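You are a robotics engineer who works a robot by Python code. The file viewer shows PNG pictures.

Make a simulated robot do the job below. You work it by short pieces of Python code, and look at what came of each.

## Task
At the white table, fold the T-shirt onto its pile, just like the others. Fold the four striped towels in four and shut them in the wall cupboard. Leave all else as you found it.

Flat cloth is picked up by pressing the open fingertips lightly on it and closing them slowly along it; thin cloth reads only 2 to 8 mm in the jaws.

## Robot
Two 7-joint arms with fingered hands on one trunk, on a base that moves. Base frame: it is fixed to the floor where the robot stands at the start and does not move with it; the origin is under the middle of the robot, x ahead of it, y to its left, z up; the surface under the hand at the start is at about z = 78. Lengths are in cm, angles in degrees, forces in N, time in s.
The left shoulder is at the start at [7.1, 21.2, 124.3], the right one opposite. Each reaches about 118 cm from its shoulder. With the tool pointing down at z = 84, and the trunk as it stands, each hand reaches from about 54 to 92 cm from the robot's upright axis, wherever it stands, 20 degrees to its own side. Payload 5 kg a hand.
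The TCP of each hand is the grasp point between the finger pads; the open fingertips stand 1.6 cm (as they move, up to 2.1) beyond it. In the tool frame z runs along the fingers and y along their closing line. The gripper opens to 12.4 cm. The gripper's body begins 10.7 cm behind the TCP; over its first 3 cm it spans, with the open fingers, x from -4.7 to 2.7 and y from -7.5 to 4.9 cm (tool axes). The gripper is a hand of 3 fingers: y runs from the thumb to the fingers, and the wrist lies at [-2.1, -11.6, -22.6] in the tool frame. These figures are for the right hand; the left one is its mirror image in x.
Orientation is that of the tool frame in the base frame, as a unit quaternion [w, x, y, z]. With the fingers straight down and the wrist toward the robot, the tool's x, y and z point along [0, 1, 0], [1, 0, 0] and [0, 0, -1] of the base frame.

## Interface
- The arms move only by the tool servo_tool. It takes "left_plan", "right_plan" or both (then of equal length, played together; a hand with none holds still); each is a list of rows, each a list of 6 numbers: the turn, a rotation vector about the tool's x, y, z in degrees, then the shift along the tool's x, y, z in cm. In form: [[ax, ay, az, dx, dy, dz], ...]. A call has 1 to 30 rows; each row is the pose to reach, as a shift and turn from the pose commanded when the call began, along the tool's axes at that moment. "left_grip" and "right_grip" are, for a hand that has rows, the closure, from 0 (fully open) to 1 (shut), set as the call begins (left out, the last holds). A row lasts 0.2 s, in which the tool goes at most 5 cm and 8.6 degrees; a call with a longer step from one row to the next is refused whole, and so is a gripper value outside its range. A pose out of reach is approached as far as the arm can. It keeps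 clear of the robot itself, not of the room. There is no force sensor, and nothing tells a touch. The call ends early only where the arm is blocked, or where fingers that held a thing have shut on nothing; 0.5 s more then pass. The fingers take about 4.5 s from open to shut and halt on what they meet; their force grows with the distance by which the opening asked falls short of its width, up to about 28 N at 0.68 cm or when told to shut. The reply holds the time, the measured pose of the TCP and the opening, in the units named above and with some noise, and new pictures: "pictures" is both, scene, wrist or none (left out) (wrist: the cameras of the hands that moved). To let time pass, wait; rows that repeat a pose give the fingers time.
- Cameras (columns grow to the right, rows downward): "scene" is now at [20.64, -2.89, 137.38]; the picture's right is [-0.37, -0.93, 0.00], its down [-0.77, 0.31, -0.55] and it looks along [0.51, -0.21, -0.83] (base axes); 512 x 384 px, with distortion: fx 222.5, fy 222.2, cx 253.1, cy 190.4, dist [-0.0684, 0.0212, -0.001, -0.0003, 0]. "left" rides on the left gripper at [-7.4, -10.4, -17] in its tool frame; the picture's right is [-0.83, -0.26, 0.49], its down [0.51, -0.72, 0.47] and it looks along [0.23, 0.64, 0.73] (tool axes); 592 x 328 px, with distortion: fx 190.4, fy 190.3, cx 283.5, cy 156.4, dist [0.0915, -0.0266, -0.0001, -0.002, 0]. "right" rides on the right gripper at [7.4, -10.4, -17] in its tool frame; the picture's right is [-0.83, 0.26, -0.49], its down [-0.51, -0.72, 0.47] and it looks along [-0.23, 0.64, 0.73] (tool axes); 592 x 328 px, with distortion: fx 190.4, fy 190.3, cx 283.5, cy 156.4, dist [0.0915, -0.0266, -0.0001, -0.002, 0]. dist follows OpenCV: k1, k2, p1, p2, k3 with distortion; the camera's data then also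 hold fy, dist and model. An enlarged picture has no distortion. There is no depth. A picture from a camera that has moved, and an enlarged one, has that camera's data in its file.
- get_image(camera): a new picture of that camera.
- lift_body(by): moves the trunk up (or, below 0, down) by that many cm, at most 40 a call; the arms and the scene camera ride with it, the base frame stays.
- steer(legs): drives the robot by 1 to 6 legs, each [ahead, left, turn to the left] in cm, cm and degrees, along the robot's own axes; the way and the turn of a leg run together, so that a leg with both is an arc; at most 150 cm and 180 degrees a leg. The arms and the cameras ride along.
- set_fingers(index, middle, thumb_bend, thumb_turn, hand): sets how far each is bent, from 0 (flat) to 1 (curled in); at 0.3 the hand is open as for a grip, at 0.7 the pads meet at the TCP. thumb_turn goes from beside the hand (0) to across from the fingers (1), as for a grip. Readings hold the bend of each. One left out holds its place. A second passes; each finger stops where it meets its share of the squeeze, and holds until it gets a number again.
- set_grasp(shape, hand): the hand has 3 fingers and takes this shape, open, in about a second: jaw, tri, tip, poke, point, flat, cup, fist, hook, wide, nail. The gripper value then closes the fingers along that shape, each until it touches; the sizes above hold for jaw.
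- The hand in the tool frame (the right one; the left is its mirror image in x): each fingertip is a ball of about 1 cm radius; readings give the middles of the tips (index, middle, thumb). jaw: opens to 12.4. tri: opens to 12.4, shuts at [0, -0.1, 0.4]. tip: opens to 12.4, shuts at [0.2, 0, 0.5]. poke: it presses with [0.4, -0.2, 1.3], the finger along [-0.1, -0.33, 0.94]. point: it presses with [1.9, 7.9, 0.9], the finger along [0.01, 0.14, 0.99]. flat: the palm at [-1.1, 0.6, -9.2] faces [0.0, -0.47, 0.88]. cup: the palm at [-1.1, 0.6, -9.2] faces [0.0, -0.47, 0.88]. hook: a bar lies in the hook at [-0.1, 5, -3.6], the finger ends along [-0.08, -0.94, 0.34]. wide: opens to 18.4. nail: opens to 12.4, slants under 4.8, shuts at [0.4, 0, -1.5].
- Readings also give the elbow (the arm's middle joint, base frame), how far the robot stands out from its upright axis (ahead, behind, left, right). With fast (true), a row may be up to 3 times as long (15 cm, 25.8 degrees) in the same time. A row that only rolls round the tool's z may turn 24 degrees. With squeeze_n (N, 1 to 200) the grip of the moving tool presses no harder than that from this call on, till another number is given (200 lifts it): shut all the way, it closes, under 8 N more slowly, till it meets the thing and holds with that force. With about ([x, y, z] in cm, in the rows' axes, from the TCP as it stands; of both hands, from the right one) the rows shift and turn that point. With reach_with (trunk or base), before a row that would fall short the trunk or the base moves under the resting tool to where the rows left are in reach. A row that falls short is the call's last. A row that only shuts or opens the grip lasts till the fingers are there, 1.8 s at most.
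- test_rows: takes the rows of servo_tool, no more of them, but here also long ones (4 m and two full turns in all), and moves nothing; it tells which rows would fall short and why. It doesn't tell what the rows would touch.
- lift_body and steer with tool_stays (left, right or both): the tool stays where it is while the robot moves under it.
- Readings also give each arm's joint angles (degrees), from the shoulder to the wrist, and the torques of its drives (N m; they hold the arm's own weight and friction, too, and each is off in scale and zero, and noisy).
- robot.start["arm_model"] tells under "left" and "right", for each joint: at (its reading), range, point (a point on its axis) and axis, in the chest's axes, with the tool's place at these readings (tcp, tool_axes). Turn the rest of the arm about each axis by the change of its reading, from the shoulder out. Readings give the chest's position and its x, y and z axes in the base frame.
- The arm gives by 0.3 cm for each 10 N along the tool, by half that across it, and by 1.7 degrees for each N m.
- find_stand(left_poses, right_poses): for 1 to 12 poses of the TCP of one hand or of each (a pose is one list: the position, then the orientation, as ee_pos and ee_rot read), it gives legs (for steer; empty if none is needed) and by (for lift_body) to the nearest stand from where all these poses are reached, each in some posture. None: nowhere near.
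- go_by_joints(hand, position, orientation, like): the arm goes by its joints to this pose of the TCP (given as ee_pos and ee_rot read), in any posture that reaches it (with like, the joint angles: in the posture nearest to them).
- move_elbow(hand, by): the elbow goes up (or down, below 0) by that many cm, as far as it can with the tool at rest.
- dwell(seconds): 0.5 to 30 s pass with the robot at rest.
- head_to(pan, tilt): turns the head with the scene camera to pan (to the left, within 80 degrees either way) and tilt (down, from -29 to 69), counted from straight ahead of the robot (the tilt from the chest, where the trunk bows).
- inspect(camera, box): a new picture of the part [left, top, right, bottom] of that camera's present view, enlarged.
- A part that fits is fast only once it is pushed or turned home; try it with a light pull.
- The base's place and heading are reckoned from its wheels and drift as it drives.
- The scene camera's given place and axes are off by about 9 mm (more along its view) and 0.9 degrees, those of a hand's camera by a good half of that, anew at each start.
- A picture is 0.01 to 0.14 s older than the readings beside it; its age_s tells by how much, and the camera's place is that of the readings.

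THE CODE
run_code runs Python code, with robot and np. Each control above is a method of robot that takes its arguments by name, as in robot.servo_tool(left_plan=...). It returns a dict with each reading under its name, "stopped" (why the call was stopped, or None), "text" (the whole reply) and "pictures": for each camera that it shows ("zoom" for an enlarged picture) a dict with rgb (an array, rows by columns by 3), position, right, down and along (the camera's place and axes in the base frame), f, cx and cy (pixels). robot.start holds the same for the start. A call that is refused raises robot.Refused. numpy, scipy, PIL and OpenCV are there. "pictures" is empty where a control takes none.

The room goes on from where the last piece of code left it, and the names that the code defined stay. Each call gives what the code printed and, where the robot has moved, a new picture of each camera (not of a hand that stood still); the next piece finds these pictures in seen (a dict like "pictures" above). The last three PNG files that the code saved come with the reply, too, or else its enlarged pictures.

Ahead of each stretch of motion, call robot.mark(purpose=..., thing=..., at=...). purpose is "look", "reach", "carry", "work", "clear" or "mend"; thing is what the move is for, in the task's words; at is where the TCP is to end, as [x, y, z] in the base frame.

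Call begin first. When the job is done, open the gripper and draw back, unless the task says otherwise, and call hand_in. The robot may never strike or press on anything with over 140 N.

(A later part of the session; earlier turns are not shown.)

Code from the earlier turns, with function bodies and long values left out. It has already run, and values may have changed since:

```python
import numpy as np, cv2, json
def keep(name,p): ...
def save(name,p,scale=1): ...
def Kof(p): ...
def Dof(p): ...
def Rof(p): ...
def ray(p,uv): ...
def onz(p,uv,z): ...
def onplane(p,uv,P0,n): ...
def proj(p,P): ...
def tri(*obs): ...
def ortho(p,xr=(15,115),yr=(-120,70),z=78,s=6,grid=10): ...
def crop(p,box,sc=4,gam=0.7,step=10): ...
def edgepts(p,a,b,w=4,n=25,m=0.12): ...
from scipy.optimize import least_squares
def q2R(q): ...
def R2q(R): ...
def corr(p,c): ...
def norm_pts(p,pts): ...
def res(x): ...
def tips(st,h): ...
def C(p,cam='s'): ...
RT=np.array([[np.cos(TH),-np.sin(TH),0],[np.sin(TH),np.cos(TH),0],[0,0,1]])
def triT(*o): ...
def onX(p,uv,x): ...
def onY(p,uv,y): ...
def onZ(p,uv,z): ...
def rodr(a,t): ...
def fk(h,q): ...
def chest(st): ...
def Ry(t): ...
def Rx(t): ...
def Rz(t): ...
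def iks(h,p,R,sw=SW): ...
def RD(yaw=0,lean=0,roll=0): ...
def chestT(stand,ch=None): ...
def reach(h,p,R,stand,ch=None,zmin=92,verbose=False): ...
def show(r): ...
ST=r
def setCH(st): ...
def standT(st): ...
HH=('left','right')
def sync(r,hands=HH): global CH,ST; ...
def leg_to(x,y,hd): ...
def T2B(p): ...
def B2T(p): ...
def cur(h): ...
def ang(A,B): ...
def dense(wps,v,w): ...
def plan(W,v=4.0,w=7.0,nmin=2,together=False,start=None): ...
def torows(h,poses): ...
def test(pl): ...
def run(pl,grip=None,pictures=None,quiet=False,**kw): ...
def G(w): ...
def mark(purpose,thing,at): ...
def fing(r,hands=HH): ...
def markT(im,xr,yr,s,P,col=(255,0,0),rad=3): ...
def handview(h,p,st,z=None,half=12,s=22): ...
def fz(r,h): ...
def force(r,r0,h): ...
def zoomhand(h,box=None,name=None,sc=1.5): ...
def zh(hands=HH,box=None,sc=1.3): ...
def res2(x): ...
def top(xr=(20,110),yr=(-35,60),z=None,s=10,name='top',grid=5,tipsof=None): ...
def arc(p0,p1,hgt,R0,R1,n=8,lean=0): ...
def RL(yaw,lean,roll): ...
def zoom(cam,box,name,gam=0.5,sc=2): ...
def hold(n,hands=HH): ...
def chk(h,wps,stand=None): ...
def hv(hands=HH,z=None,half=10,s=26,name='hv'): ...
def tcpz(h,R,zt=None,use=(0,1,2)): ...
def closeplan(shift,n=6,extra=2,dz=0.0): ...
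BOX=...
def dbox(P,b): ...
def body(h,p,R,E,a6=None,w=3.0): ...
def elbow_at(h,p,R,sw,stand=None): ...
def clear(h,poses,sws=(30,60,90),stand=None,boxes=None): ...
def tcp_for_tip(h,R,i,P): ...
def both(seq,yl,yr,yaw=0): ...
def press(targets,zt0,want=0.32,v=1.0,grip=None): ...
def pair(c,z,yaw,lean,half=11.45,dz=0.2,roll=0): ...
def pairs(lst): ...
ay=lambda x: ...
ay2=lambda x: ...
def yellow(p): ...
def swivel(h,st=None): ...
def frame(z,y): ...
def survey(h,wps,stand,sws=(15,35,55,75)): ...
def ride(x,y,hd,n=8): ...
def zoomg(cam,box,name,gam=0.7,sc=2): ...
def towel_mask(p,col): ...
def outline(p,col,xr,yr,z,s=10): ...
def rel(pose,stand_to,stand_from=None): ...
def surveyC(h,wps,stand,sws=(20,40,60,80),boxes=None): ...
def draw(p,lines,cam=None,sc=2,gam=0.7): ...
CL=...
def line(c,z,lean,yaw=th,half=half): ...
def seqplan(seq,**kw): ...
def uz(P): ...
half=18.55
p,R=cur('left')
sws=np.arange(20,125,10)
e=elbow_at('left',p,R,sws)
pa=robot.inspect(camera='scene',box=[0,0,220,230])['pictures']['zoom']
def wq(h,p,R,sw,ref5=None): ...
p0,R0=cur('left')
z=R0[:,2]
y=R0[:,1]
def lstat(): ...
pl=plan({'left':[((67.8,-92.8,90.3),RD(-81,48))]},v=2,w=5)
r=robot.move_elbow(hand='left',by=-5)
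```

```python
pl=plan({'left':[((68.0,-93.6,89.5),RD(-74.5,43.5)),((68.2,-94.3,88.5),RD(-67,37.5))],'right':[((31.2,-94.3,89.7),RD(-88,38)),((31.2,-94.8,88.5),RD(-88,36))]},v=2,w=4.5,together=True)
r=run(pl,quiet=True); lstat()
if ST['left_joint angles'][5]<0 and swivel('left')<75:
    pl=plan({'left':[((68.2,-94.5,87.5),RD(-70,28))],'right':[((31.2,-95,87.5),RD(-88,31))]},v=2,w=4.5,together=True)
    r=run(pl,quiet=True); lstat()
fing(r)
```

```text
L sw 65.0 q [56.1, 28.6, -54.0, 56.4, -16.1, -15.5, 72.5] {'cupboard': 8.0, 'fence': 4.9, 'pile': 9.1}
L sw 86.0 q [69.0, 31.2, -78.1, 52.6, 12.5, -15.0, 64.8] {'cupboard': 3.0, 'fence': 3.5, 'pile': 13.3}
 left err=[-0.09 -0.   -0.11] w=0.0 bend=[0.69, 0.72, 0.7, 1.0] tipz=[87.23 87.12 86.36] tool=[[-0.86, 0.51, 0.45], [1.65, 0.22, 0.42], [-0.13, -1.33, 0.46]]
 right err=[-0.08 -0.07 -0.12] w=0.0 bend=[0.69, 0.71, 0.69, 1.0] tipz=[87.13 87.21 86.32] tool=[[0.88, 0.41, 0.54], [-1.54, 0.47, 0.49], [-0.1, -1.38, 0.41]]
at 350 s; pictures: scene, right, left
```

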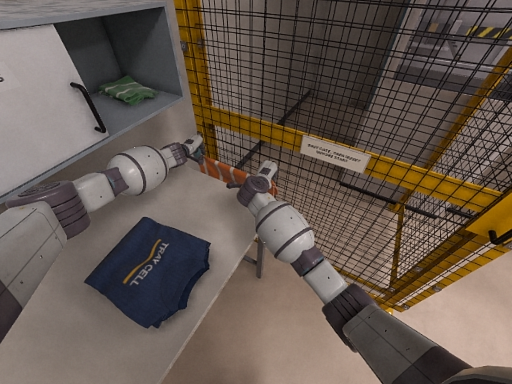

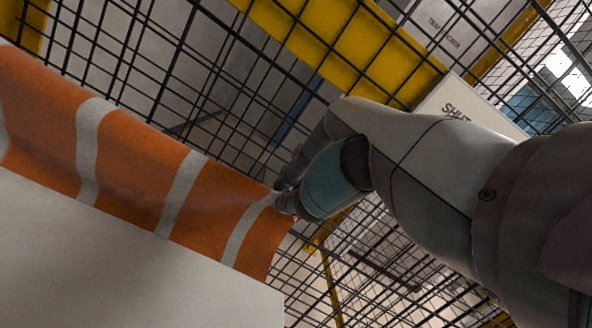

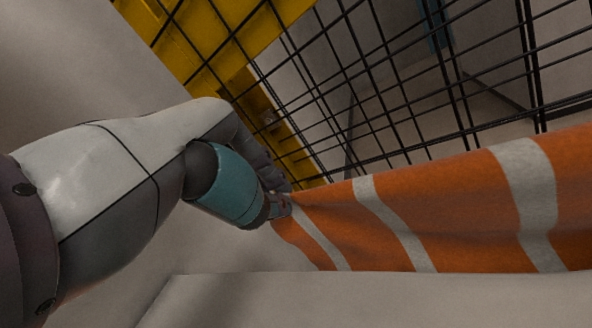

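```python
r=robot.move_elbow(hand='left',by=-8); sync(r,[]); lstat()
WL_=[((68.2,-89,85.8),RD(-74,24)),((68.2,-82,84),RD(-79,23)),((68.2,-72.5,81.6),RD(-85,24))]
WR_=[((31.2,-89,85.8),RD(-88,29)),((31.2,-82,84),RD(-88,28)),((31.2,-72.5,81.6),RD(-86,26))]
for p,R in WL_: print([wq('left',p,R,sw)[0][4:].round(0) for sw in (35,55,75)])
for p,R in WR_: print([wq('right',p,R,sw)[0].round(0) for sw in (20,40)])
pl=plan({'left':WL_,'right':WR_},v=2,w=4,together=True); clear('left',pl['left'],(30,55,75,95)); clear('right',pl['right'],(20,45,80)); print('every row' in test(pl)['text'])
```

```text
L sw 54.0 q [55.7, 24.5, -43.0, 52.6, 27.6, -20.4, 19.4] {'cupboard': 6.8, 'fence': 3.5, 'pile': 10.6}
[array([ 38., -32., -12.]), array([ 40., -25.,   5.]), array([ 37., -19.,  27.])]
[array([ 46., -37., -25.]), array([ 51., -29., -11.]), array([ 50., -19.,   7.])]
[array([ 58., -44., -43.]), array([ 66., -33., -33.]), array([ 72., -21., -23.])]
[array([ 35.,  10., -46.,  87., -36., -76.,  73.]), array([ 46.,  18., -63.,  87., -24., -83.,  86.])]
[array([ 34.,  12., -53.,  92., -36., -83.,  78.]), array([ 46.,  19., -71.,  92., -23., -90.,  91.])]
[array([ 33.,  14., -64.,  98., -34., -91.,  84.]), array([ 48.,  19., -82.,  98., -21., -98.,  98.])]
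left {('table', 30): (4.7, 12, 6), ('fence', 30): (4.1, 0, 5), ('pile', 30): (2.5, 12, 12), ('table', 55): (4.7, 12, 6), ('fence', 55): (4.1, 0, 5), ('pile', 55): (3.6, 12, 2), ('cupboard', 75): (3.7, 4, 16), ('table', 75): (4.7, 12, 6), ('fence', 75): (4.1, 0, 5), ('pile', 75): (3.6, 12, 2), ('cupboard', 95): (-1.7, 9, 16), ('table', 95): (4.7, 12, 6), ('fence', 95): (4.1, 0, 5), ('pile', 95): (3.6, 12, 2)}
right {('table', 20): (4.5, 12, 6), ('fence', 20): (3.8, 0, 5), ('pile', 20): (3.3, 12, 2), ('table', 45): (4.5, 12, 6), ('fence', 45): (3.8, 0, 5), ('pile', 45): (3.3, 12, 2), ('table', 80): (4.5, 12, 6), ('fence', 80): (3.8, 0, 5), ('pile', 80): (3.3, 12, 2)}
13 rows; every row is in reach
left fingertips at the last pose, as now bent (base frame): [[43.4, -89.5, 81.3], [45.9, -89.7, 81.3], [44.5, -87.9, 80.6]]
right fingertips at the last pose, as now bent (base frame): [[9.7, -79.3, 81.2], [7.3, -78.8, 81.2], [9.1, -77.4, 80.5]]
True
at 353 s; pictures: scene
```

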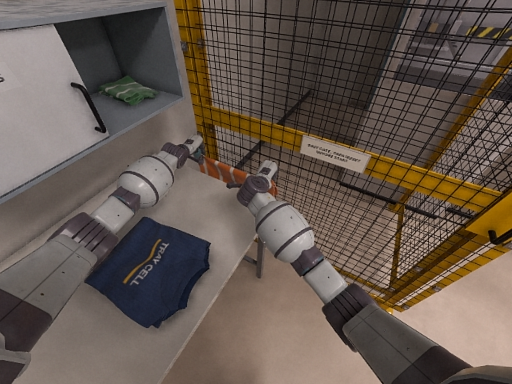

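```python
r=run({h:pl[h][:6] for h in HH},quiet=True); lstat()
if swivel('left')<72:
    r=run({h:pl[h][6:] for h in HH},quiet=True); lstat(); fing(r)
S9=top(xr=(20,80),yr=(-100,-55),s=16)
```

```text
L sw 71.0 q [52.0, 37.5, -51.4, 65.4, 46.2, -21.0, 10.8] {'cupboard': 4.8, 'fence': 12.5, 'pile': 10.3}
L sw 96.0 q [49.5, 53.0, -64.2, 76.8, 69.3, -8.4, -3.7] {'cupboard': 0.0, 'fence': 24.8, 'pile': 3.7}
 left err=[-0.07 -0.05 -0.06] w=0.0 bend=[0.69, 0.72, 0.7, 1.0] tipz=[81.33 81.24 80.58] tool=[[-0.86, 0.51, 0.45], [1.65, 0.22, 0.42], [-0.13, -1.33, 0.46]]
 right err=[-0.12 -0.15 -0.18] w=0.0 bend=[0.69, 0.71, 0.69, 1.0] tipz=[81.12 81.2  80.44] tool=[[0.88, 0.41, 0.54], [-1.54, 0.47, 0.49], [-0.1, -1.38, 0.41]]
at 359 s; pictures: scene, right, left, top.png
```

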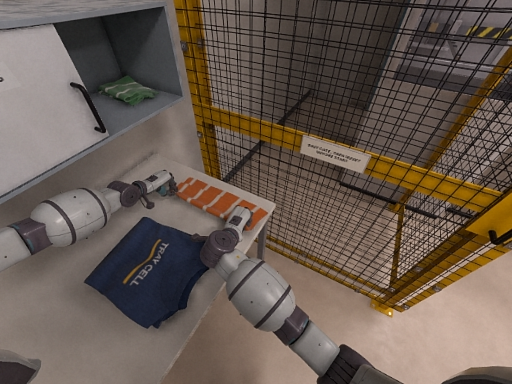

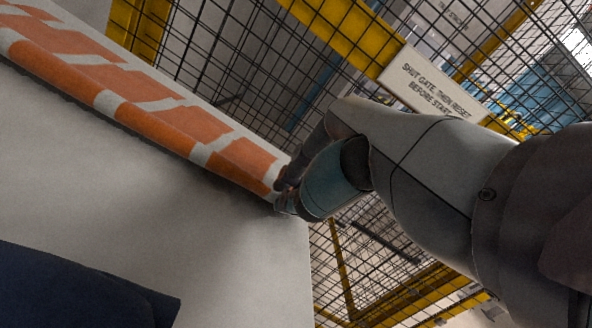

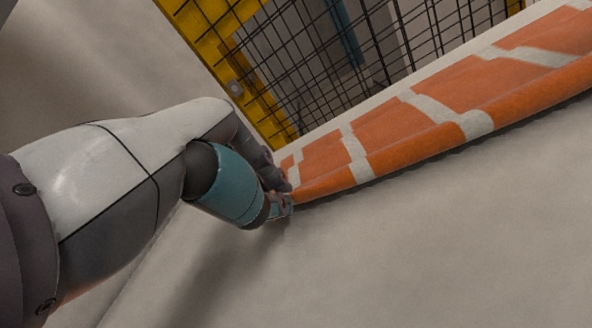

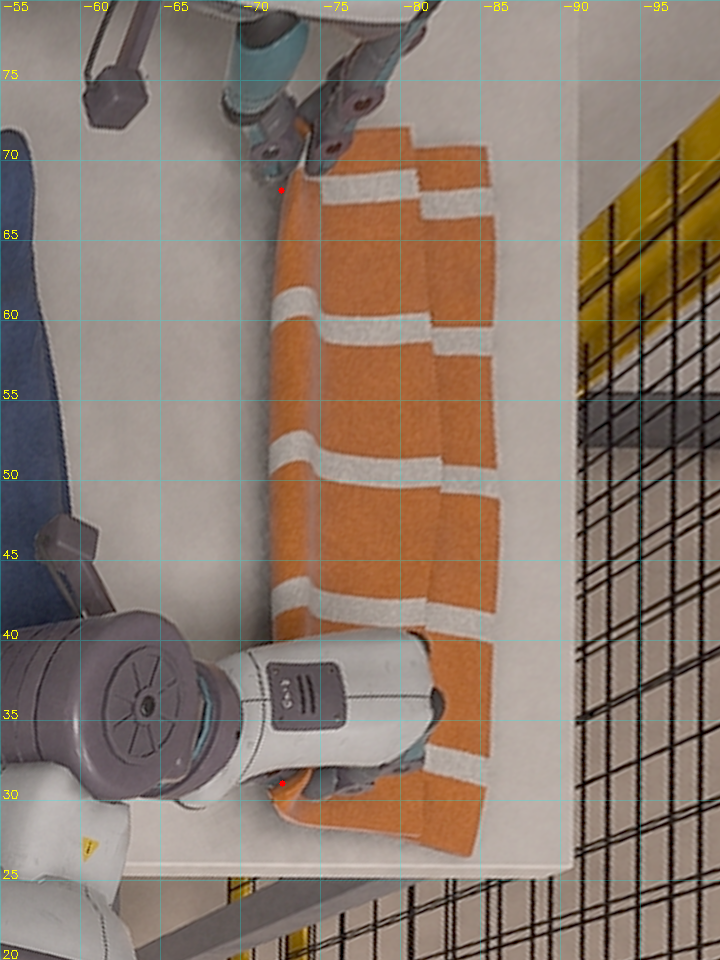

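```python
r=robot.move_elbow(hand='left',by=-14); sync(r,[]); lstat()
mark('look','floor behind the robot',cur('right')[0])
r=robot.head_to(pan=-80,tilt=50); sync(r,[]); p=C(r['pictures']['scene'])
save('floor',ortho(p,(-130,10),(-110,50),0,5,10))
```

```text
L sw 55.0 q [28.2, 34.5, -16.2, 76.8, 64.8, -32.9, -31.9] {'cupboard': 10.5, 'fence': 24.8, 'pile': 3.7}
at 363 s; pictures: scene, floor.png
```

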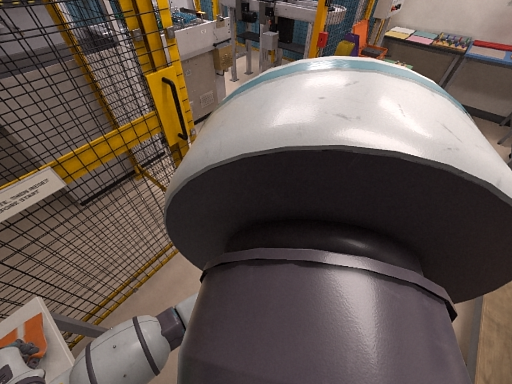

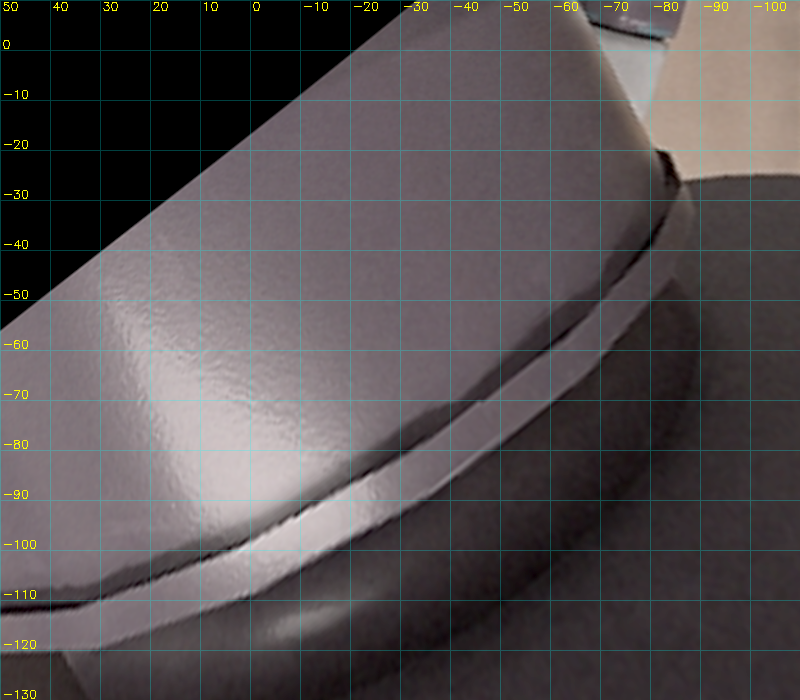

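```python
r=robot.head_to(pan=0,tilt=48); sync(r,[])
mark('mend','orange striped towel',(46,-13,81.5))
SL=(-32,5,0)
seq=[line((48.5,-76),90,20,-84,half),line((44,-77.5),99,20,-72,half),line((41,-76),105,22,-63,half)]
pl=seqplan(seq,v=3,w=5); clear('left',pl['left'],(30,55,75,95)); clear('right',pl['right'],(20,45,80)); print('every row' in test(pl)['text'])
for s in seq: print([wq('left',*s['left'],sw)[0][4:].round(0) for sw in (35,55,75)],wq('right',*s['right'],25)[0].round(0))
```

```text
left {('cupboard', 30): (0.4, 5, 7), ('table', 30): (5.7, 0, 6), ('pile', 30): (3.1, 0, 12), ('cupboard', 55): (-0.3, 5, 7), ('table', 55): (5.7, 0, 6), ('pile', 55): (4.6, 0, 2), ('cupboard', 75): (-1.2, 5, 12), ('table', 75): (5.7, 0, 6), ('pile', 75): (4.6, 0, 2), ('cupboard', 95): (-4.9, 4, 12), ('table', 95): (5.7, 0, 6), ('pile', 95): (4.6, 0, 2)}
right {('table', 20): (5.5, 0, 6), ('pile', 20): (4.5, 0, 2), ('table', 45): (5.5, 0, 6), ('pile', 45): (4.5, 0, 2), ('table', 80): (5.5, 0, 6), ('pile', 80): (4.5, 0, 2)}
11 rows; every row is in reach
left fingertips at the last pose, as now bent (base frame): [[34.8, -82.1, 104.7], [37.2, -81.3, 104.7], [35.3, -80.2, 104.1]]
right fingertips at the last pose, as now bent (base frame): [[0.1, -88.3, 104.6], [-2.2, -88.8, 104.6], [-1.2, -86.8, 104.0]]
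True
[array([ 48., -53., -26.]), array([ 54., -42., -14.]), array([ 58., -30.,  -1.])] [ 37.  16. -54. 105. -22. -92.  71.]
[array([ 28., -61.,   3.]), array([ 31., -53.,  20.]), array([ 30., -45.,  39.])] [ 34.  18. -38. 113. -12. -84.  49.]
[array([ 17., -71.,  19.]), array([ 19., -65.,  37.]), array([ 19., -59.,  56.])] [ 34.  19. -30. 119.  -2. -81.  36.]
at 365 s; pictures: scene
```

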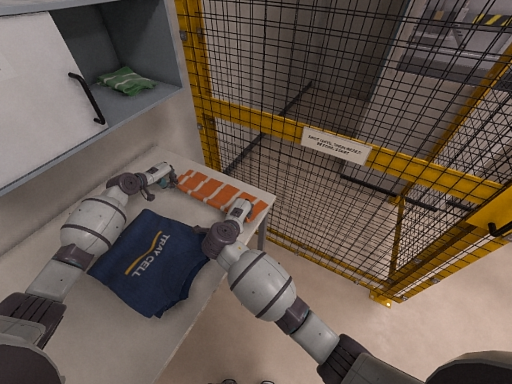

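```python
seq=[line((47,-76),87,23,-83,half),line((41,-78.5),94.5,24,-70,half),line((39,-77),104.5,22,-62,half)]
pl=seqplan(seq,v=3,w=5); clear('left',pl['left'],(30,55,75,95)); clear('right',pl['right'],(20,45,80)); ok='every row' in test(pl)['text']
def minclear(h,poses,sws,boxes=None,stand=None,names=None):
    m=99
    for p,R in poses:
        e=elbow_at(h,p,R,sws,stand)
        if e is None: return -99
        for E in e[0]:
            P,rad=body(h,p,R,E)
            for n_,b in (boxes or BOX).items():
                if names is None or n_ in names: m=min(m,(dbox(P,b)-rad).min())
    return m
mc=minclear('left',pl['left'],(40,60,80)); print(ok,mc)
if ok and mc>2:
    r=run(pl); lstat(); fing(r); lg=ride(*SL,n=12); print(lg)
```

```text
left {('table', 30): (5.4, 0, 6), ('pile', 30): (2.9, 0, 12), ('table', 55): (5.4, 0, 6), ('pile', 55): (4.3, 0, 2), ('cupboard', 75): (1.7, 11, 15), ('table', 75): (5.4, 0, 6), ('pile', 75): (4.3, 0, 2), ('cupboard', 95): (-2.0, 8, 16), ('table', 95): (5.4, 0, 6), ('pile', 95): (4.3, 0, 2)}
right {('table', 20): (5.2, 0, 6), ('pile', 20): (4.2, 0, 7), ('table', 45): (5.2, 0, 6), ('pile', 45): (4.3, 0, 2), ('table', 80): (5.2, 0, 6), ('pile', 80): (4.3, 0, 2)}
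12 rows; every row is in reach
left fingertips at the last pose, as now bent (base frame): [[32.6, -82.2, 104.2], [34.9, -81.4, 104.2], [33.0, -80.2, 103.6]]
right fingertips at the last pose, as now bent (base frame): [[-2.0, -89.0, 104.1], [-4.3, -89.6, 104.1], [-3.3, -87.5, 103.5]]
True 0.5698630807215759
at 365 s; pictures: scene
```

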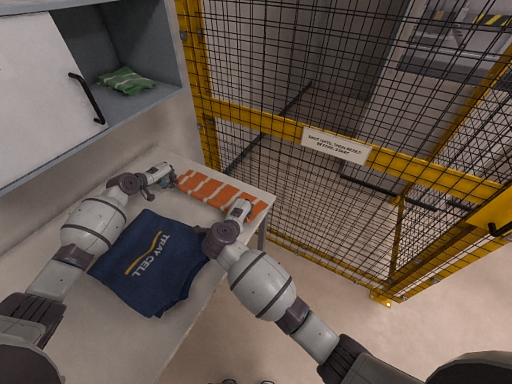

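```python
for a,b in ((0,5),(5,9),(9,12)):
    r=run({h:pl[h][a:b] for h in HH},quiet=True); lstat()
    if swivel('left')>64 and b<12:
        r=robot.move_elbow(hand='left',by=-6); sync(r,[]); lstat()
show(r); fing(r); lg=ride(*SL,n=12); print(lg)
```

```text
L sw 44.0 q [25.2, 30.5, -10.9, 93.2, 38.3, -43.7, -5.8] {'cupboard': 6.7, 'fence': 23.9, 'pile': 8.5}
L sw 30.0 q [21.9, 22.9, -6.2, 111.6, 16.1, -61.3, 11.7] {'cupboard': 8.9, 'fence': 26.6, 'pile': 6.5}
L sw 27.0 q [23.7, 22.2, -5.3, 119.6, 12.0, -73.5, 16.0] {'cupboard': 9.4, 'fence': 29.1, 'pile': 5.6}
t=370.5 stopped=None base=[-5.9, -17.9, -79.2] chest=[-5.77, -16.76, 137.6] bow=8.5 travel=[-55.6, 0.7]
 left: T[ 55.31 -68.33 104.53] w=0.0 elbowT[ 42. -15.  95.] q=[23.7, 22.2, -5.3, 119.6, 12.0, -73.5, 16.0] tq=[23.62, 14.04, 7.93, 17.62, -0.48, 1.5, 0.26]
 right: T[ 22.57 -85.78 104.41] w=0.0 elbowT[-26. -59. 100.] q=[36.5, 27.1, -34.1, 118.5, 2.4, -78.0, 41.6] tq=[26.83, 5.74, 11.78, 12.4, -1.0, 0.9, -0.01]
 left err=[-0.07 -0.04  0.03] w=0.0 bend=[0.69, 0.71, 0.7, 1.0] tipz=[104.22 104.28 103.68] tool=[[-0.85, 0.43, 0.5], [1.58, 0.31, 0.4], [-0.02, -1.43, 0.34]]
 right err=[-0.05 -0.07 -0.09] w=0.0 bend=[0.69, 0.71, 0.69, 1.0] tipz=[104.09 104.14 103.51] tool=[[0.91, 0.47, 0.53], [-1.54, 0.42, 0.46], [0.05, -1.35, 0.42]]
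left ends at [ 38.  32. 105.]
right ends at [ 38.  -5. 104.]
{('left', 'cupboard'): (3.6, np.float64(0.33))}
[-41.30902503303098, 4.25164640320026, 62.50000000000001]
at 371 s; pictures: scene, right, left
```

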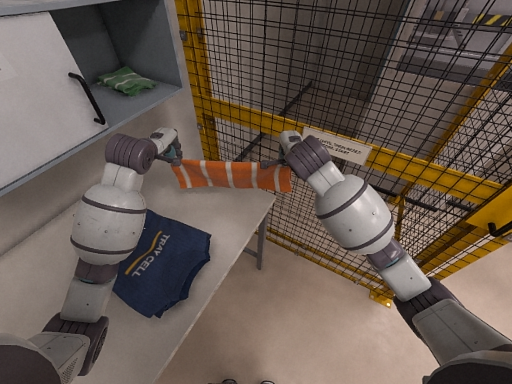

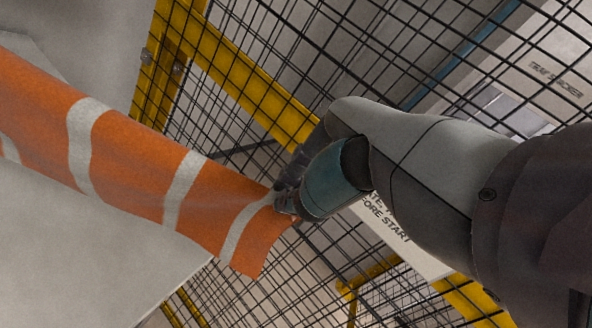

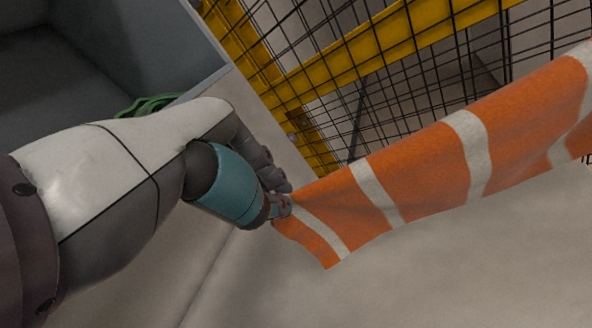

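```python
def legs_via(*sts):
    s=standT(ST); out=[]
    for x,y,hd in sts:
        th_=np.radians(hd-s[2]); d=Rz(-np.radians(s[2]))@np.array([x-s[0],y-s[1],0]); k=1 if abs(th_)<1e-4 else (th_/2)/np.sin(th_/2)
        d=Rz(-th_/2)@d*k; out.append([float(d[0]),float(d[1]),float(np.degrees(th_))]); s=(x,y,hd)
    return out
SL=(-35,0,0)
seqF=[line((21,8),97,20,0,half),line((21,8),88,22,0,half),line((33,8),85,24,0,half),line((46,8),81.5,25,0,half)]
survey('left',[s['left'] for s in seqF],SL,(20,50,80)); survey('right',[s['right'] for s in seqF],SL,(20,50,80))
survey('right',[((40,8,80),RD(90,1.5))],SL,(20,50,80))
lg=ride(-14,-16,-50); print(legs_via((-14,-16,-50),SL))
```

```text
l [21. 27. 97.]  | 20: m11 E[-35.  32.  90.] pil53 | 50: m11 E[-33.  51.  99.] pil53 | 80: m11 E[-26.  63. 115.] pil53
   l [21. 27. 88.]  | 20: m19 E[-40.  29.  90.] pil50 | 50: m19 E[-37.  48.  97.] pil50 | 80: m19 E[-28.  61. 110.] pil50
   l [33. 27. 85.]  | 20: m35 E[-30.  31.  91.] pil45 | 50: m36 E[-27.  48.  98.] pil45 | 80: m36 E[-19.  58. 110.] pil45
   l [46. 27. 82.]  | 20: m36 E[-18.  32.  93.] rai37 | 50: m54 E[-15.  44. 100.] rai37 | 80: m59 E[ -9.  52. 110.] rai37
   r [ 21. -11.  97.]  | 20: m12 E[-27. -38.  93.] pil21 | 50: m12 E[-17. -51. 105.] pil21 | 80: m12 E[ -5. -56. 121.] pil21
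   r [ 21. -11.  88.]  | 20: m20 E[-32. -39.  93.] pil15 | 50: m20 E[-20. -51. 103.] pil15 | 80: m20 E[ -6. -54. 118.] pil15
   r [ 33. -11.  85.]  | 20: m37 E[-24. -34.  92.] pil13 | 50: m37 E[-15. -47. 102.] pil13 | 80: m37 E[ -4. -51. 115.] pil13
   r [ 46. -11.  82.]  | 20: m36 E[-15. -30.  94.] pil11 | 50: m50 E[ -8. -40. 102.] pil11 | 80: m57 E[ -0. -45. 113.] pil10
   r [40  8 80]  | 20: m25 E[  1. -21. 105.] pil14 | 50: m34 E[  5. -27. 110.] pil14 | 80: m37 E[  9. -29. 118.] pil17
left ends at [ 51. -52. 105.]
right ends at [ 23. -76. 104.]
{('left', 'pile'): (6.9, np.float64(0.12))}
[[-9.877411980174076, -9.659763779490582, 12.5], [-26.63138797019278, 5.808504064908217, 50.0]]
at 371 s; pictures: none, as the robot has not moved
```

```python
r=robot.steer(legs=legs_via((-14,-16,-50),SL)); sync(r); show(r); print(standT(ST),swivel('left'),swivel('right')); fing(r)
S9=top(xr=(15,105),yr=(-35,55),s=10)
```

```text
t=375.8 stopped=None base=[-32.86, 10.26, -16.4] chest=[-34.05, 10.62, 137.6] bow=8.4 travel=[-55.7, 0.7]
 left: T[ 34.79  27.65 104.54] w=0.0 elbowT[-19.  39.  95.] q=[23.7, 22.2, -5.3, 119.5, 12.0, -73.4, 16.0] tq=[24.02, 13.89, 7.59, 16.86, -0.61, 1.54, 0.26]
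 right: T[ 35.58  -9.4  104.47] w=0.0 elbowT[-10. -41. 100.] q=[36.5, 27.1, -34.1, 118.6, 2.4, -78.1, 41.6] tq=[26.5, 6.18, 11.19, 12.48, -1.04, 0.94, -0.01]
(np.float64(-34.42236611427509), np.float64(0.3845921148513954), np.float64(0.3000000000000007)) 27.0 35.0
 left err=[0. 0. 0.] w=0.0 bend=[0.7, 0.71, 0.7, 1.0] tipz=[104.23 104.3  103.66] tool=[[-0.85, 0.34, 0.47], [1.46, 0.4, 0.43], [0.09, -1.41, 0.38]]
 right err=[0. 0. 0.] w=0.0 bend=[0.69, 0.71, 0.69, 1.0] tipz=[104.17 104.17 103.58] tool=[[0.85, 0.54, 0.54], [-1.46, 0.37, 0.47], [0.24, -1.37, 0.41]]
at 376 s; pictures: scene, right, left, top.png
```

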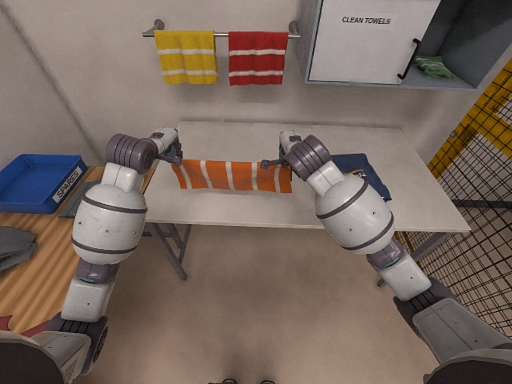

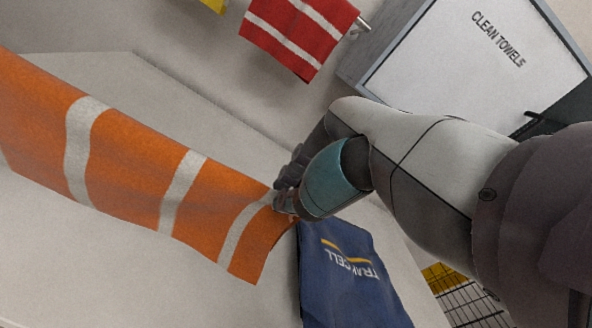

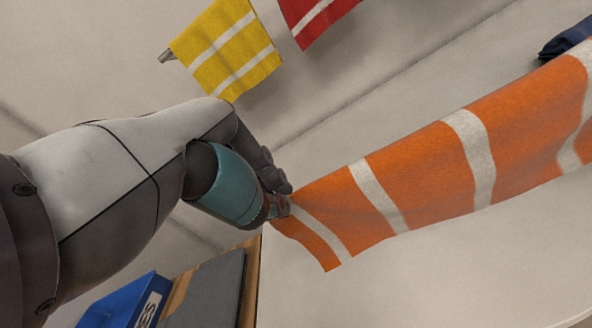

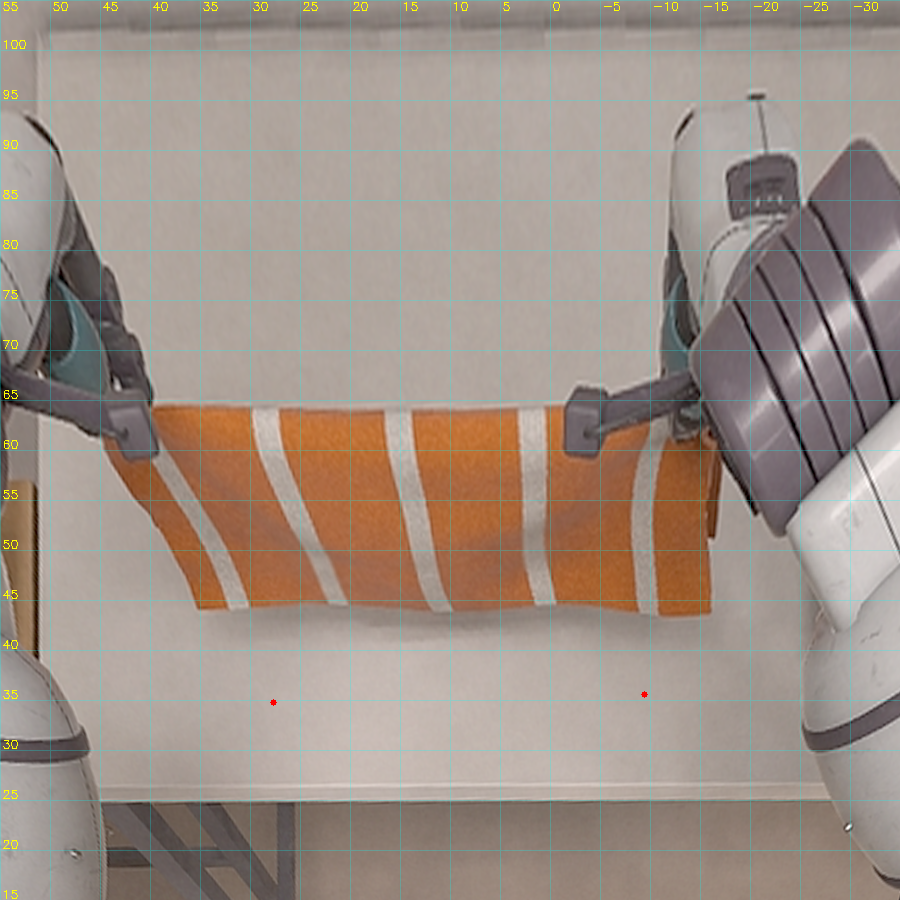

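```python
seq=[line((26,9),98,21,0,half),line((22.3,9),90,21,0,half),line((22.5,9),85.5,22,0,half)]
pl=seqplan(seq,v=3.5,w=5)
seq=[line((33,9),84,24,0,half),line((46,9),81.5,25,0,half)]
p2=seqplan(seq,v=2.6,w=5,start={h:pl[h][-1] for h in HH}); pl={h:pl[h]+p2[h] for h in HH}
print(len(pl['left']),'every row' in test(pl)['text']); clear('left',pl['left'],(20,50,80)); clear('right',pl['right'],(20,50,80))
r=run(pl); fing(r); S9=top(xr=(20,60),yr=(-20,38),s=16,z=78.7)
```

```text
20 rows; every row is in reach
left fingertips at the last pose, as now bent (base frame): [[52.2, 12.1, 81.1], [53.0, 14.3, 81.2], [51.0, 13.5, 80.5]]
right fingertips at the last pose, as now bent (base frame): [[42.3, -21.8, 81.1], [41.4, -24.0, 81.1], [40.4, -21.9, 80.5]]
20 True
left {('table', 20): (4.5, 19, 6), ('table', 50): (4.5, 19, 6), ('table', 80): (4.5, 19, 6)}
right {('table', 20): (4.5, 19, 6), ('table', 50): (4.5, 19, 6), ('table', 80): (4.5, 19, 6)}
t=383.9 stopped=None base=[-32.86, 10.26, -16.4] chest=[-34.0, 10.56, 137.6] bow=8.4 travel=[-55.7, 0.7]
 left: T[46.02 27.54 81.44] w=0.0 elbowT[-18.  34.  94.] q=[24.4, 16.2, -9.8, 85.2, 7.5, -37.3, 12.3] tq=[28.02, 10.4, 6.53, 21.03, -0.34, 1.51, 0.26]
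 right: T[46.08 -9.57 81.42] w=0.0 elbowT[-11. -36.  98.] q=[34.0, 21.0, -39.7, 85.5, -13.1, -46.4, 52.7] tq=[29.17, 4.35, 11.38, 14.22, -0.9, 0.58, -0.03]
 left err=[ 0.02 -0.01 -0.06] w=0.0 bend=[0.7, 0.71, 0.7, 1.0] tipz=[81.16 81.21 80.5 ] tool=[[-0.85, 0.34, 0.47], [1.46, 0.4, 0.43], [0.09, -1.41, 0.38]]
 right err=[ 0.08 -0.02 -0.08] w=0.0 bend=[0.69, 0.71, 0.69, 1.0] tipz=[81.15 81.15 80.47] tool=[[0.85, 0.54, 0.54], [-1.46, 0.37, 0.47], [0.24, -1.37, 0.41]]
at 384 s; pictures: scene, right, left, top.png
```

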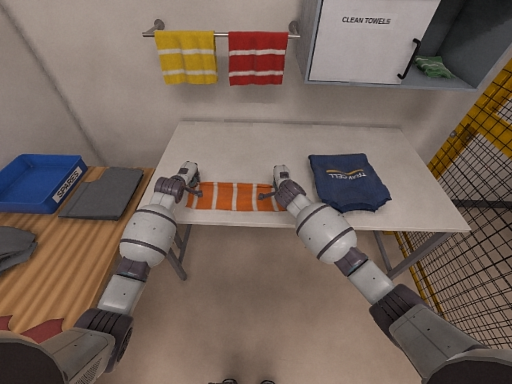

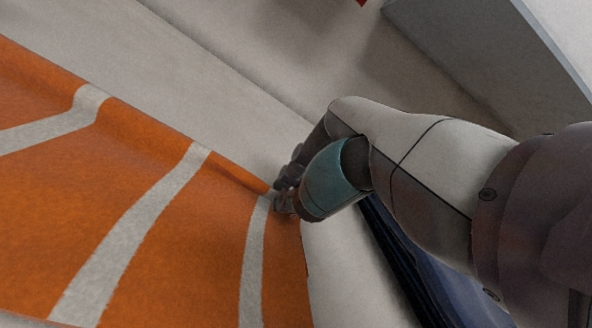

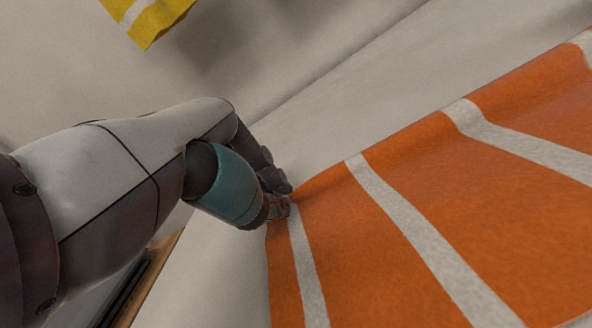

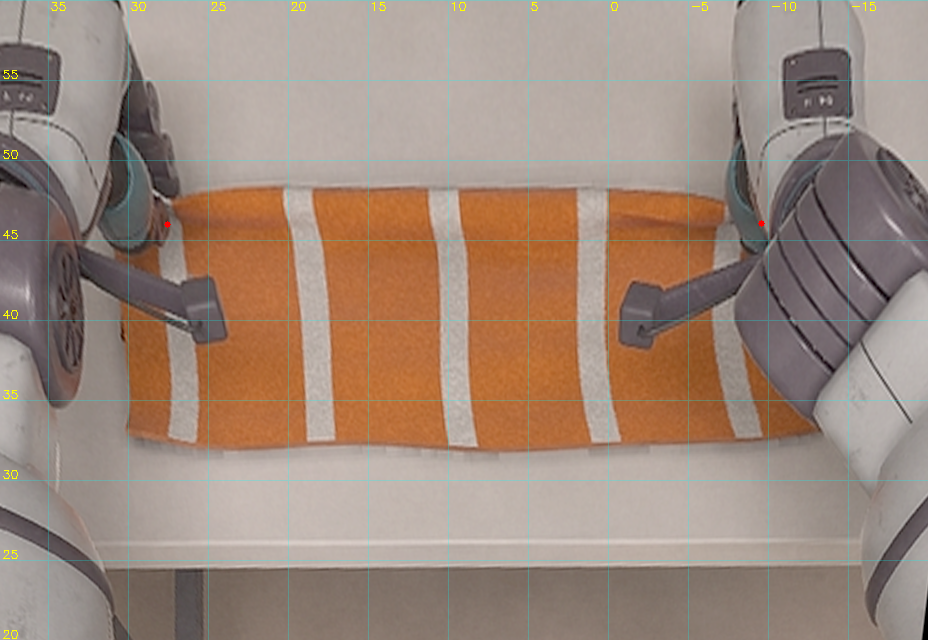

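```python
seq=[line((47.2,9),82.3,22,0,half),line((47.5,9),84,10,0,half),line((45.8,9),84,-2.5,0,half)]
pl=seqplan(seq,v=1.0,w=3.5); r=run(pl,grip={'left':G(6.3),'right':G(6.3)},quiet=True); fing(r)
hv(half=15,s=20,z=78.8); S9=top(xr=(20,60),yr=(-20,38),s=16,z=78.7)
```

```text
left err=[ 0.06 -0.03  0.06] w=6.24 bend=[0.5, 0.5, 0.5, 1.0] tipz=[83.39 83.46 83.76] tool=[[-0.78, 4.15, 0.51], [1.56, 4.11, 0.44], [0.06, -4.29, 0.46]]
 right err=[ 0.08 -0.09 -0.08] w=6.33 bend=[0.5, 0.49, 0.5, 1.0] tipz=[83.15 83.23 83.86] tool=[[0.87, 4.14, 0.57], [-1.55, 4.21, 0.5], [0.04, -4.24, 0.26]]
at 386 s; pictures: scene, right, left, hv.png, top.png
```

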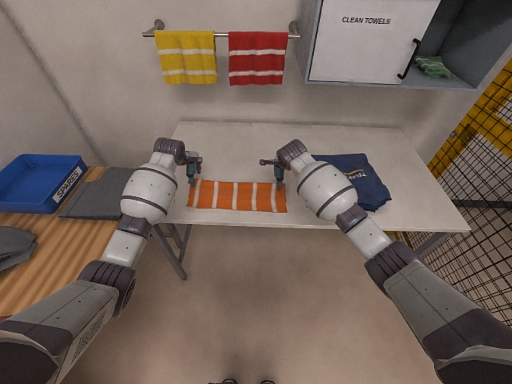

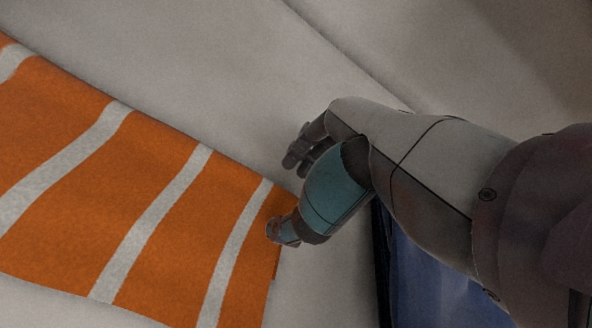

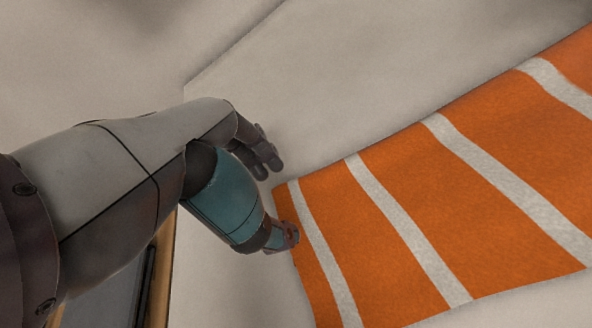

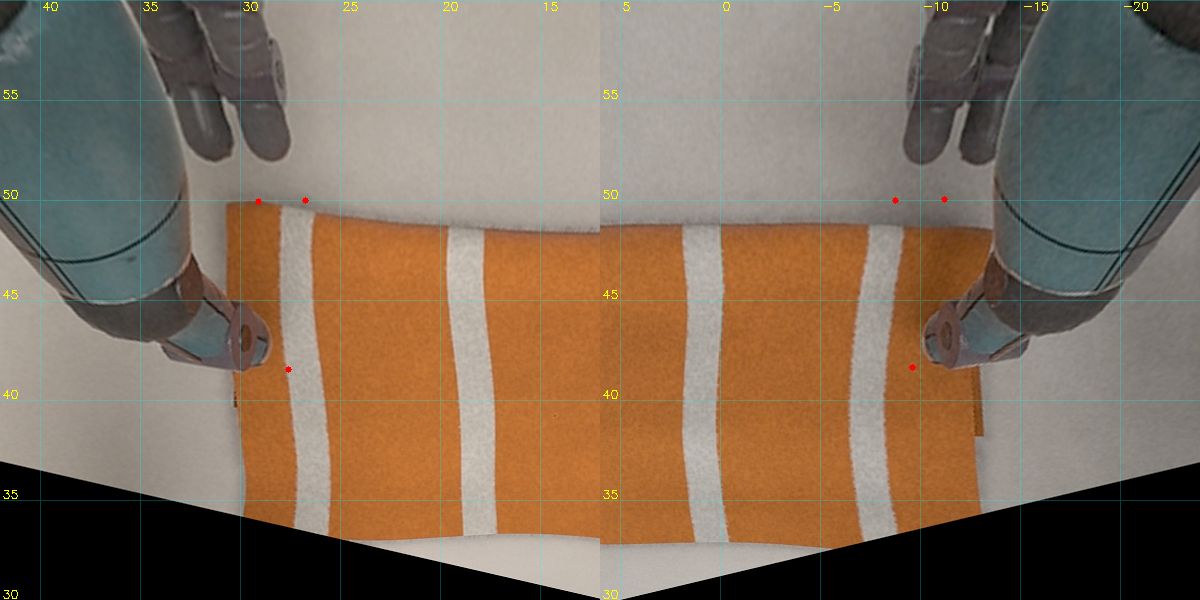

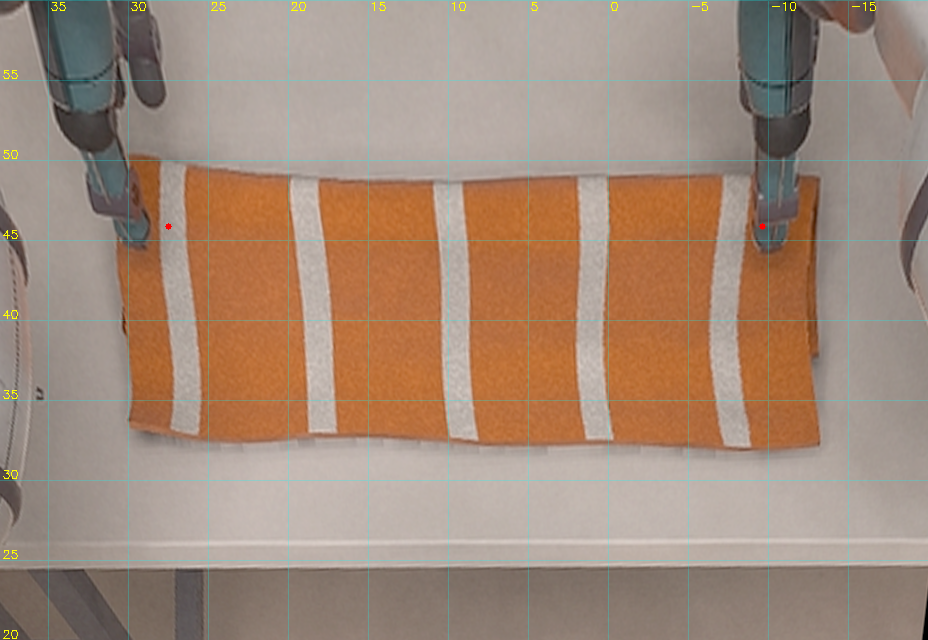

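```python
Rg=RD(0,-3.3)
pl=plan({'left':[((47.6,27.3,81.3),Rg)],'right':[((46.8,-9.5,81.3),Rg)]},v=1.2,w=4,together=True); r=run(pl,grip={'left':G(5.4),'right':G(5.4)},quiet=True)
r=press({'left':((47.6,27.3),Rg),'right':((46.8,-9.5),Rg)},{'left':79.3,'right':79.55},v=1.2)
err=[(B2T(r[h+'_ee_pos'])-cur(h)[0])[2] for h in HH]
if all(0.12<e<0.6 for e in err):
    r=run(closeplan({'left':1.8,'right':1.8},n=9,extra=3),grip={'left':1,'right':1},quiet=True); fing(r)
zh(); S9=top(xr=(20,60),yr=(-20,38),s=16,z=78.7)
```

```text
tip heights [-0.76 -0.69 -0.08]
  tip heights [-0.72 -0.61 -0.13]
 left err=[ 0.08 -0.01  0.25] w=5.43 bend=[0.53, 0.53, 0.52, 1.0] tipz=[79.2  79.27 79.89] tool=[[-0.8, 3.73, 0.55], [1.6, 3.72, 0.48], [0.07, -3.9, 0.31]]
 right err=[ 0.15 -0.04  0.19] w=5.28 bend=[0.53, 0.53, 0.53, 1.0] tipz=[79.44 79.56 80.03] tool=[[0.87, 3.61, 0.51], [-1.72, 3.77, 0.39], [-0.03, -3.83, 0.35]]
 left err=[-0.02 -0.03  0.24] w=0.24 bend=[0.71, 0.72, 0.63, 1.0] tipz=[79.53 79.67 79.85] tool=[[-0.82, 0.0, 0.43], [1.5, 0.1, 0.28], [0.09, -2.03, 0.23]]
 right err=[ 0.12 -0.04  0.18] w=0.0 bend=[0.71, 0.72, 0.63, 1.0] tipz=[79.8  79.77 79.94] tool=[[0.81, 0.04, 0.35], [-1.52, 0.0, 0.38], [-0.01, -2.03, 0.32]]
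at 392 s; pictures: scene, right, left, zh.png, top.png
```

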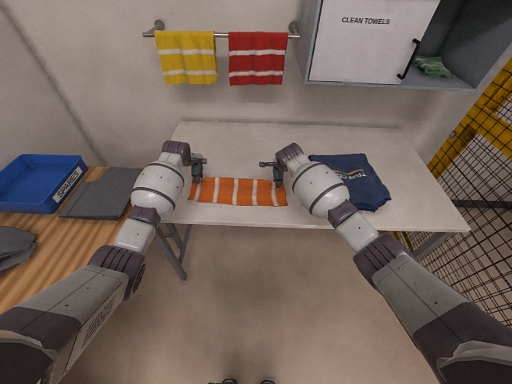

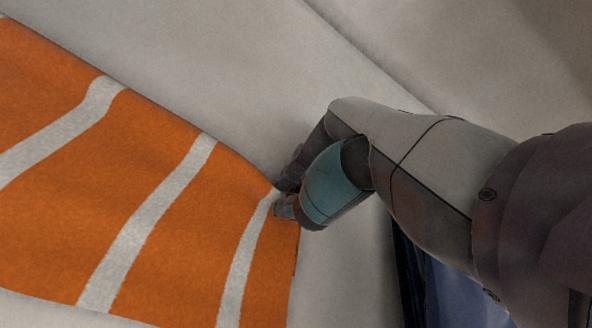

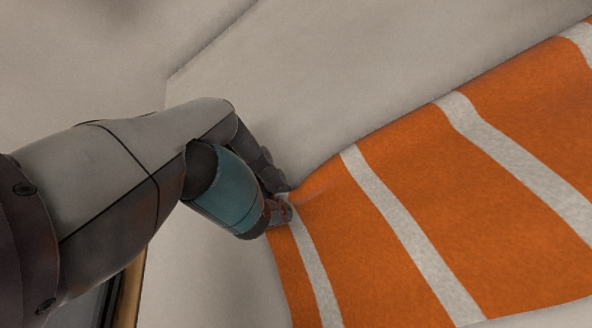

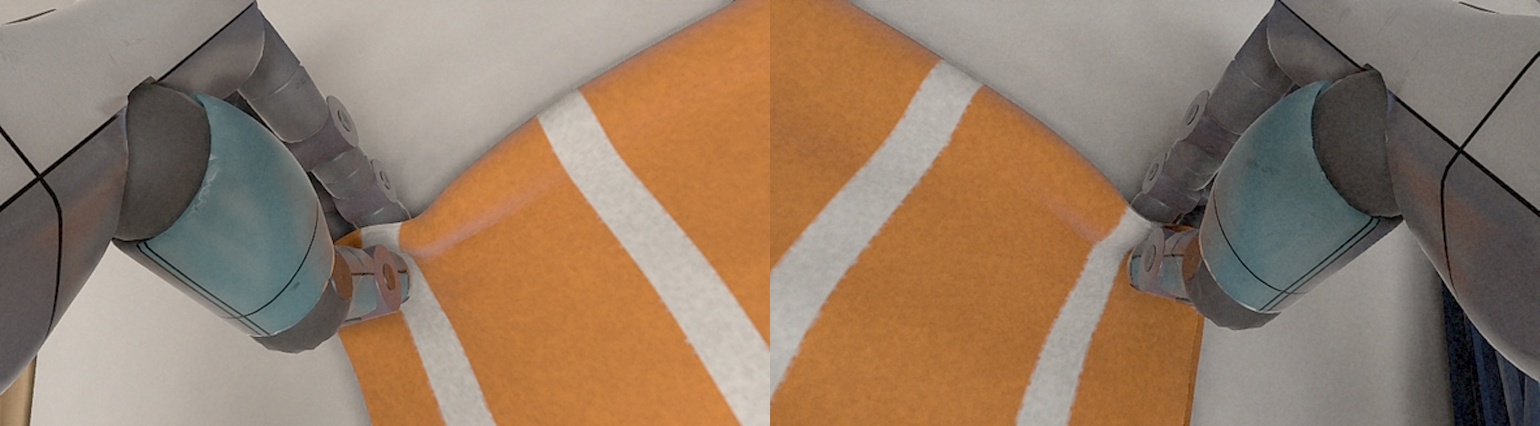

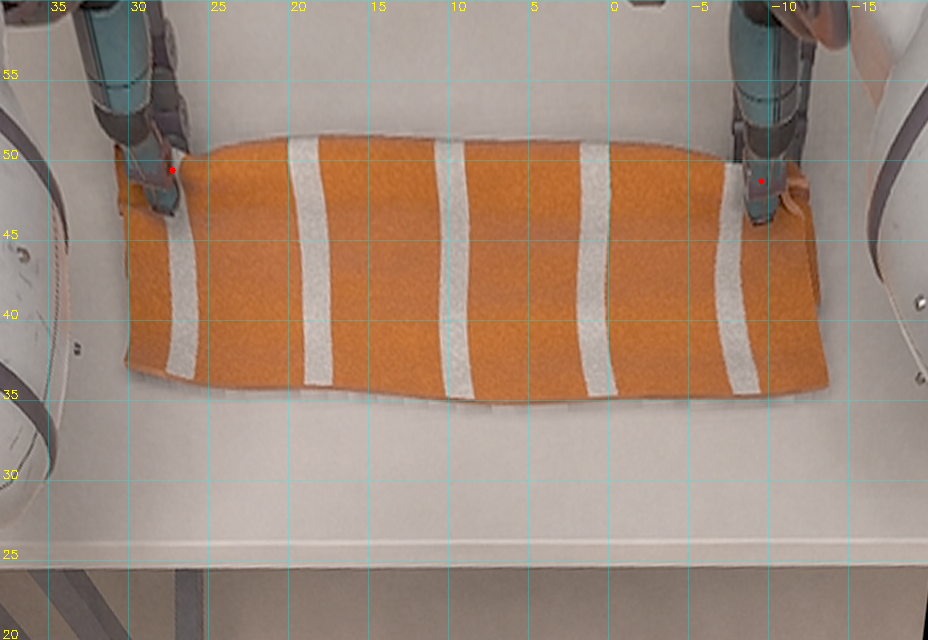

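```python
Rg=RD(0,3.7)
pl=plan({'left':[((50.6,27.3,81),RD(0,2)),((50,27.3,84.5),Rg),((38.3,27.0,83),Rg)],'right':[((49.8,-9.5,81),RD(0,2)),((49.2,-9.5,84.5),Rg),((36.8,-10,83),Rg)]},v=1.5,w=4,together=True)
r=run(pl,grip={'left':G(4.6),'right':G(4.6)},quiet=True); fing(r)
hv(half=15,s=20,z=78.6); S9=top(xr=(20,60),yr=(-20,38),s=16,z=78.7)
```

```text
left err=[ 0.13  0.   -0.06] w=4.65 bend=[0.55, 0.55, 0.55, 1.0] tipz=[82.62 82.65 82.39] tool=[[-0.72, 3.29, 0.53], [1.59, 3.3, 0.5], [-0.02, -3.32, 0.34]]
 right err=[ 0.14  0.   -0.04] w=4.77 bend=[0.55, 0.55, 0.54, 1.0] tipz=[82.66 82.77 82.46] tool=[[0.82, 3.28, 0.51], [-1.57, 3.27, 0.4], [-0.01, -3.4, 0.29]]
at 396 s; pictures: scene, right, left, hv.png, top.png
```

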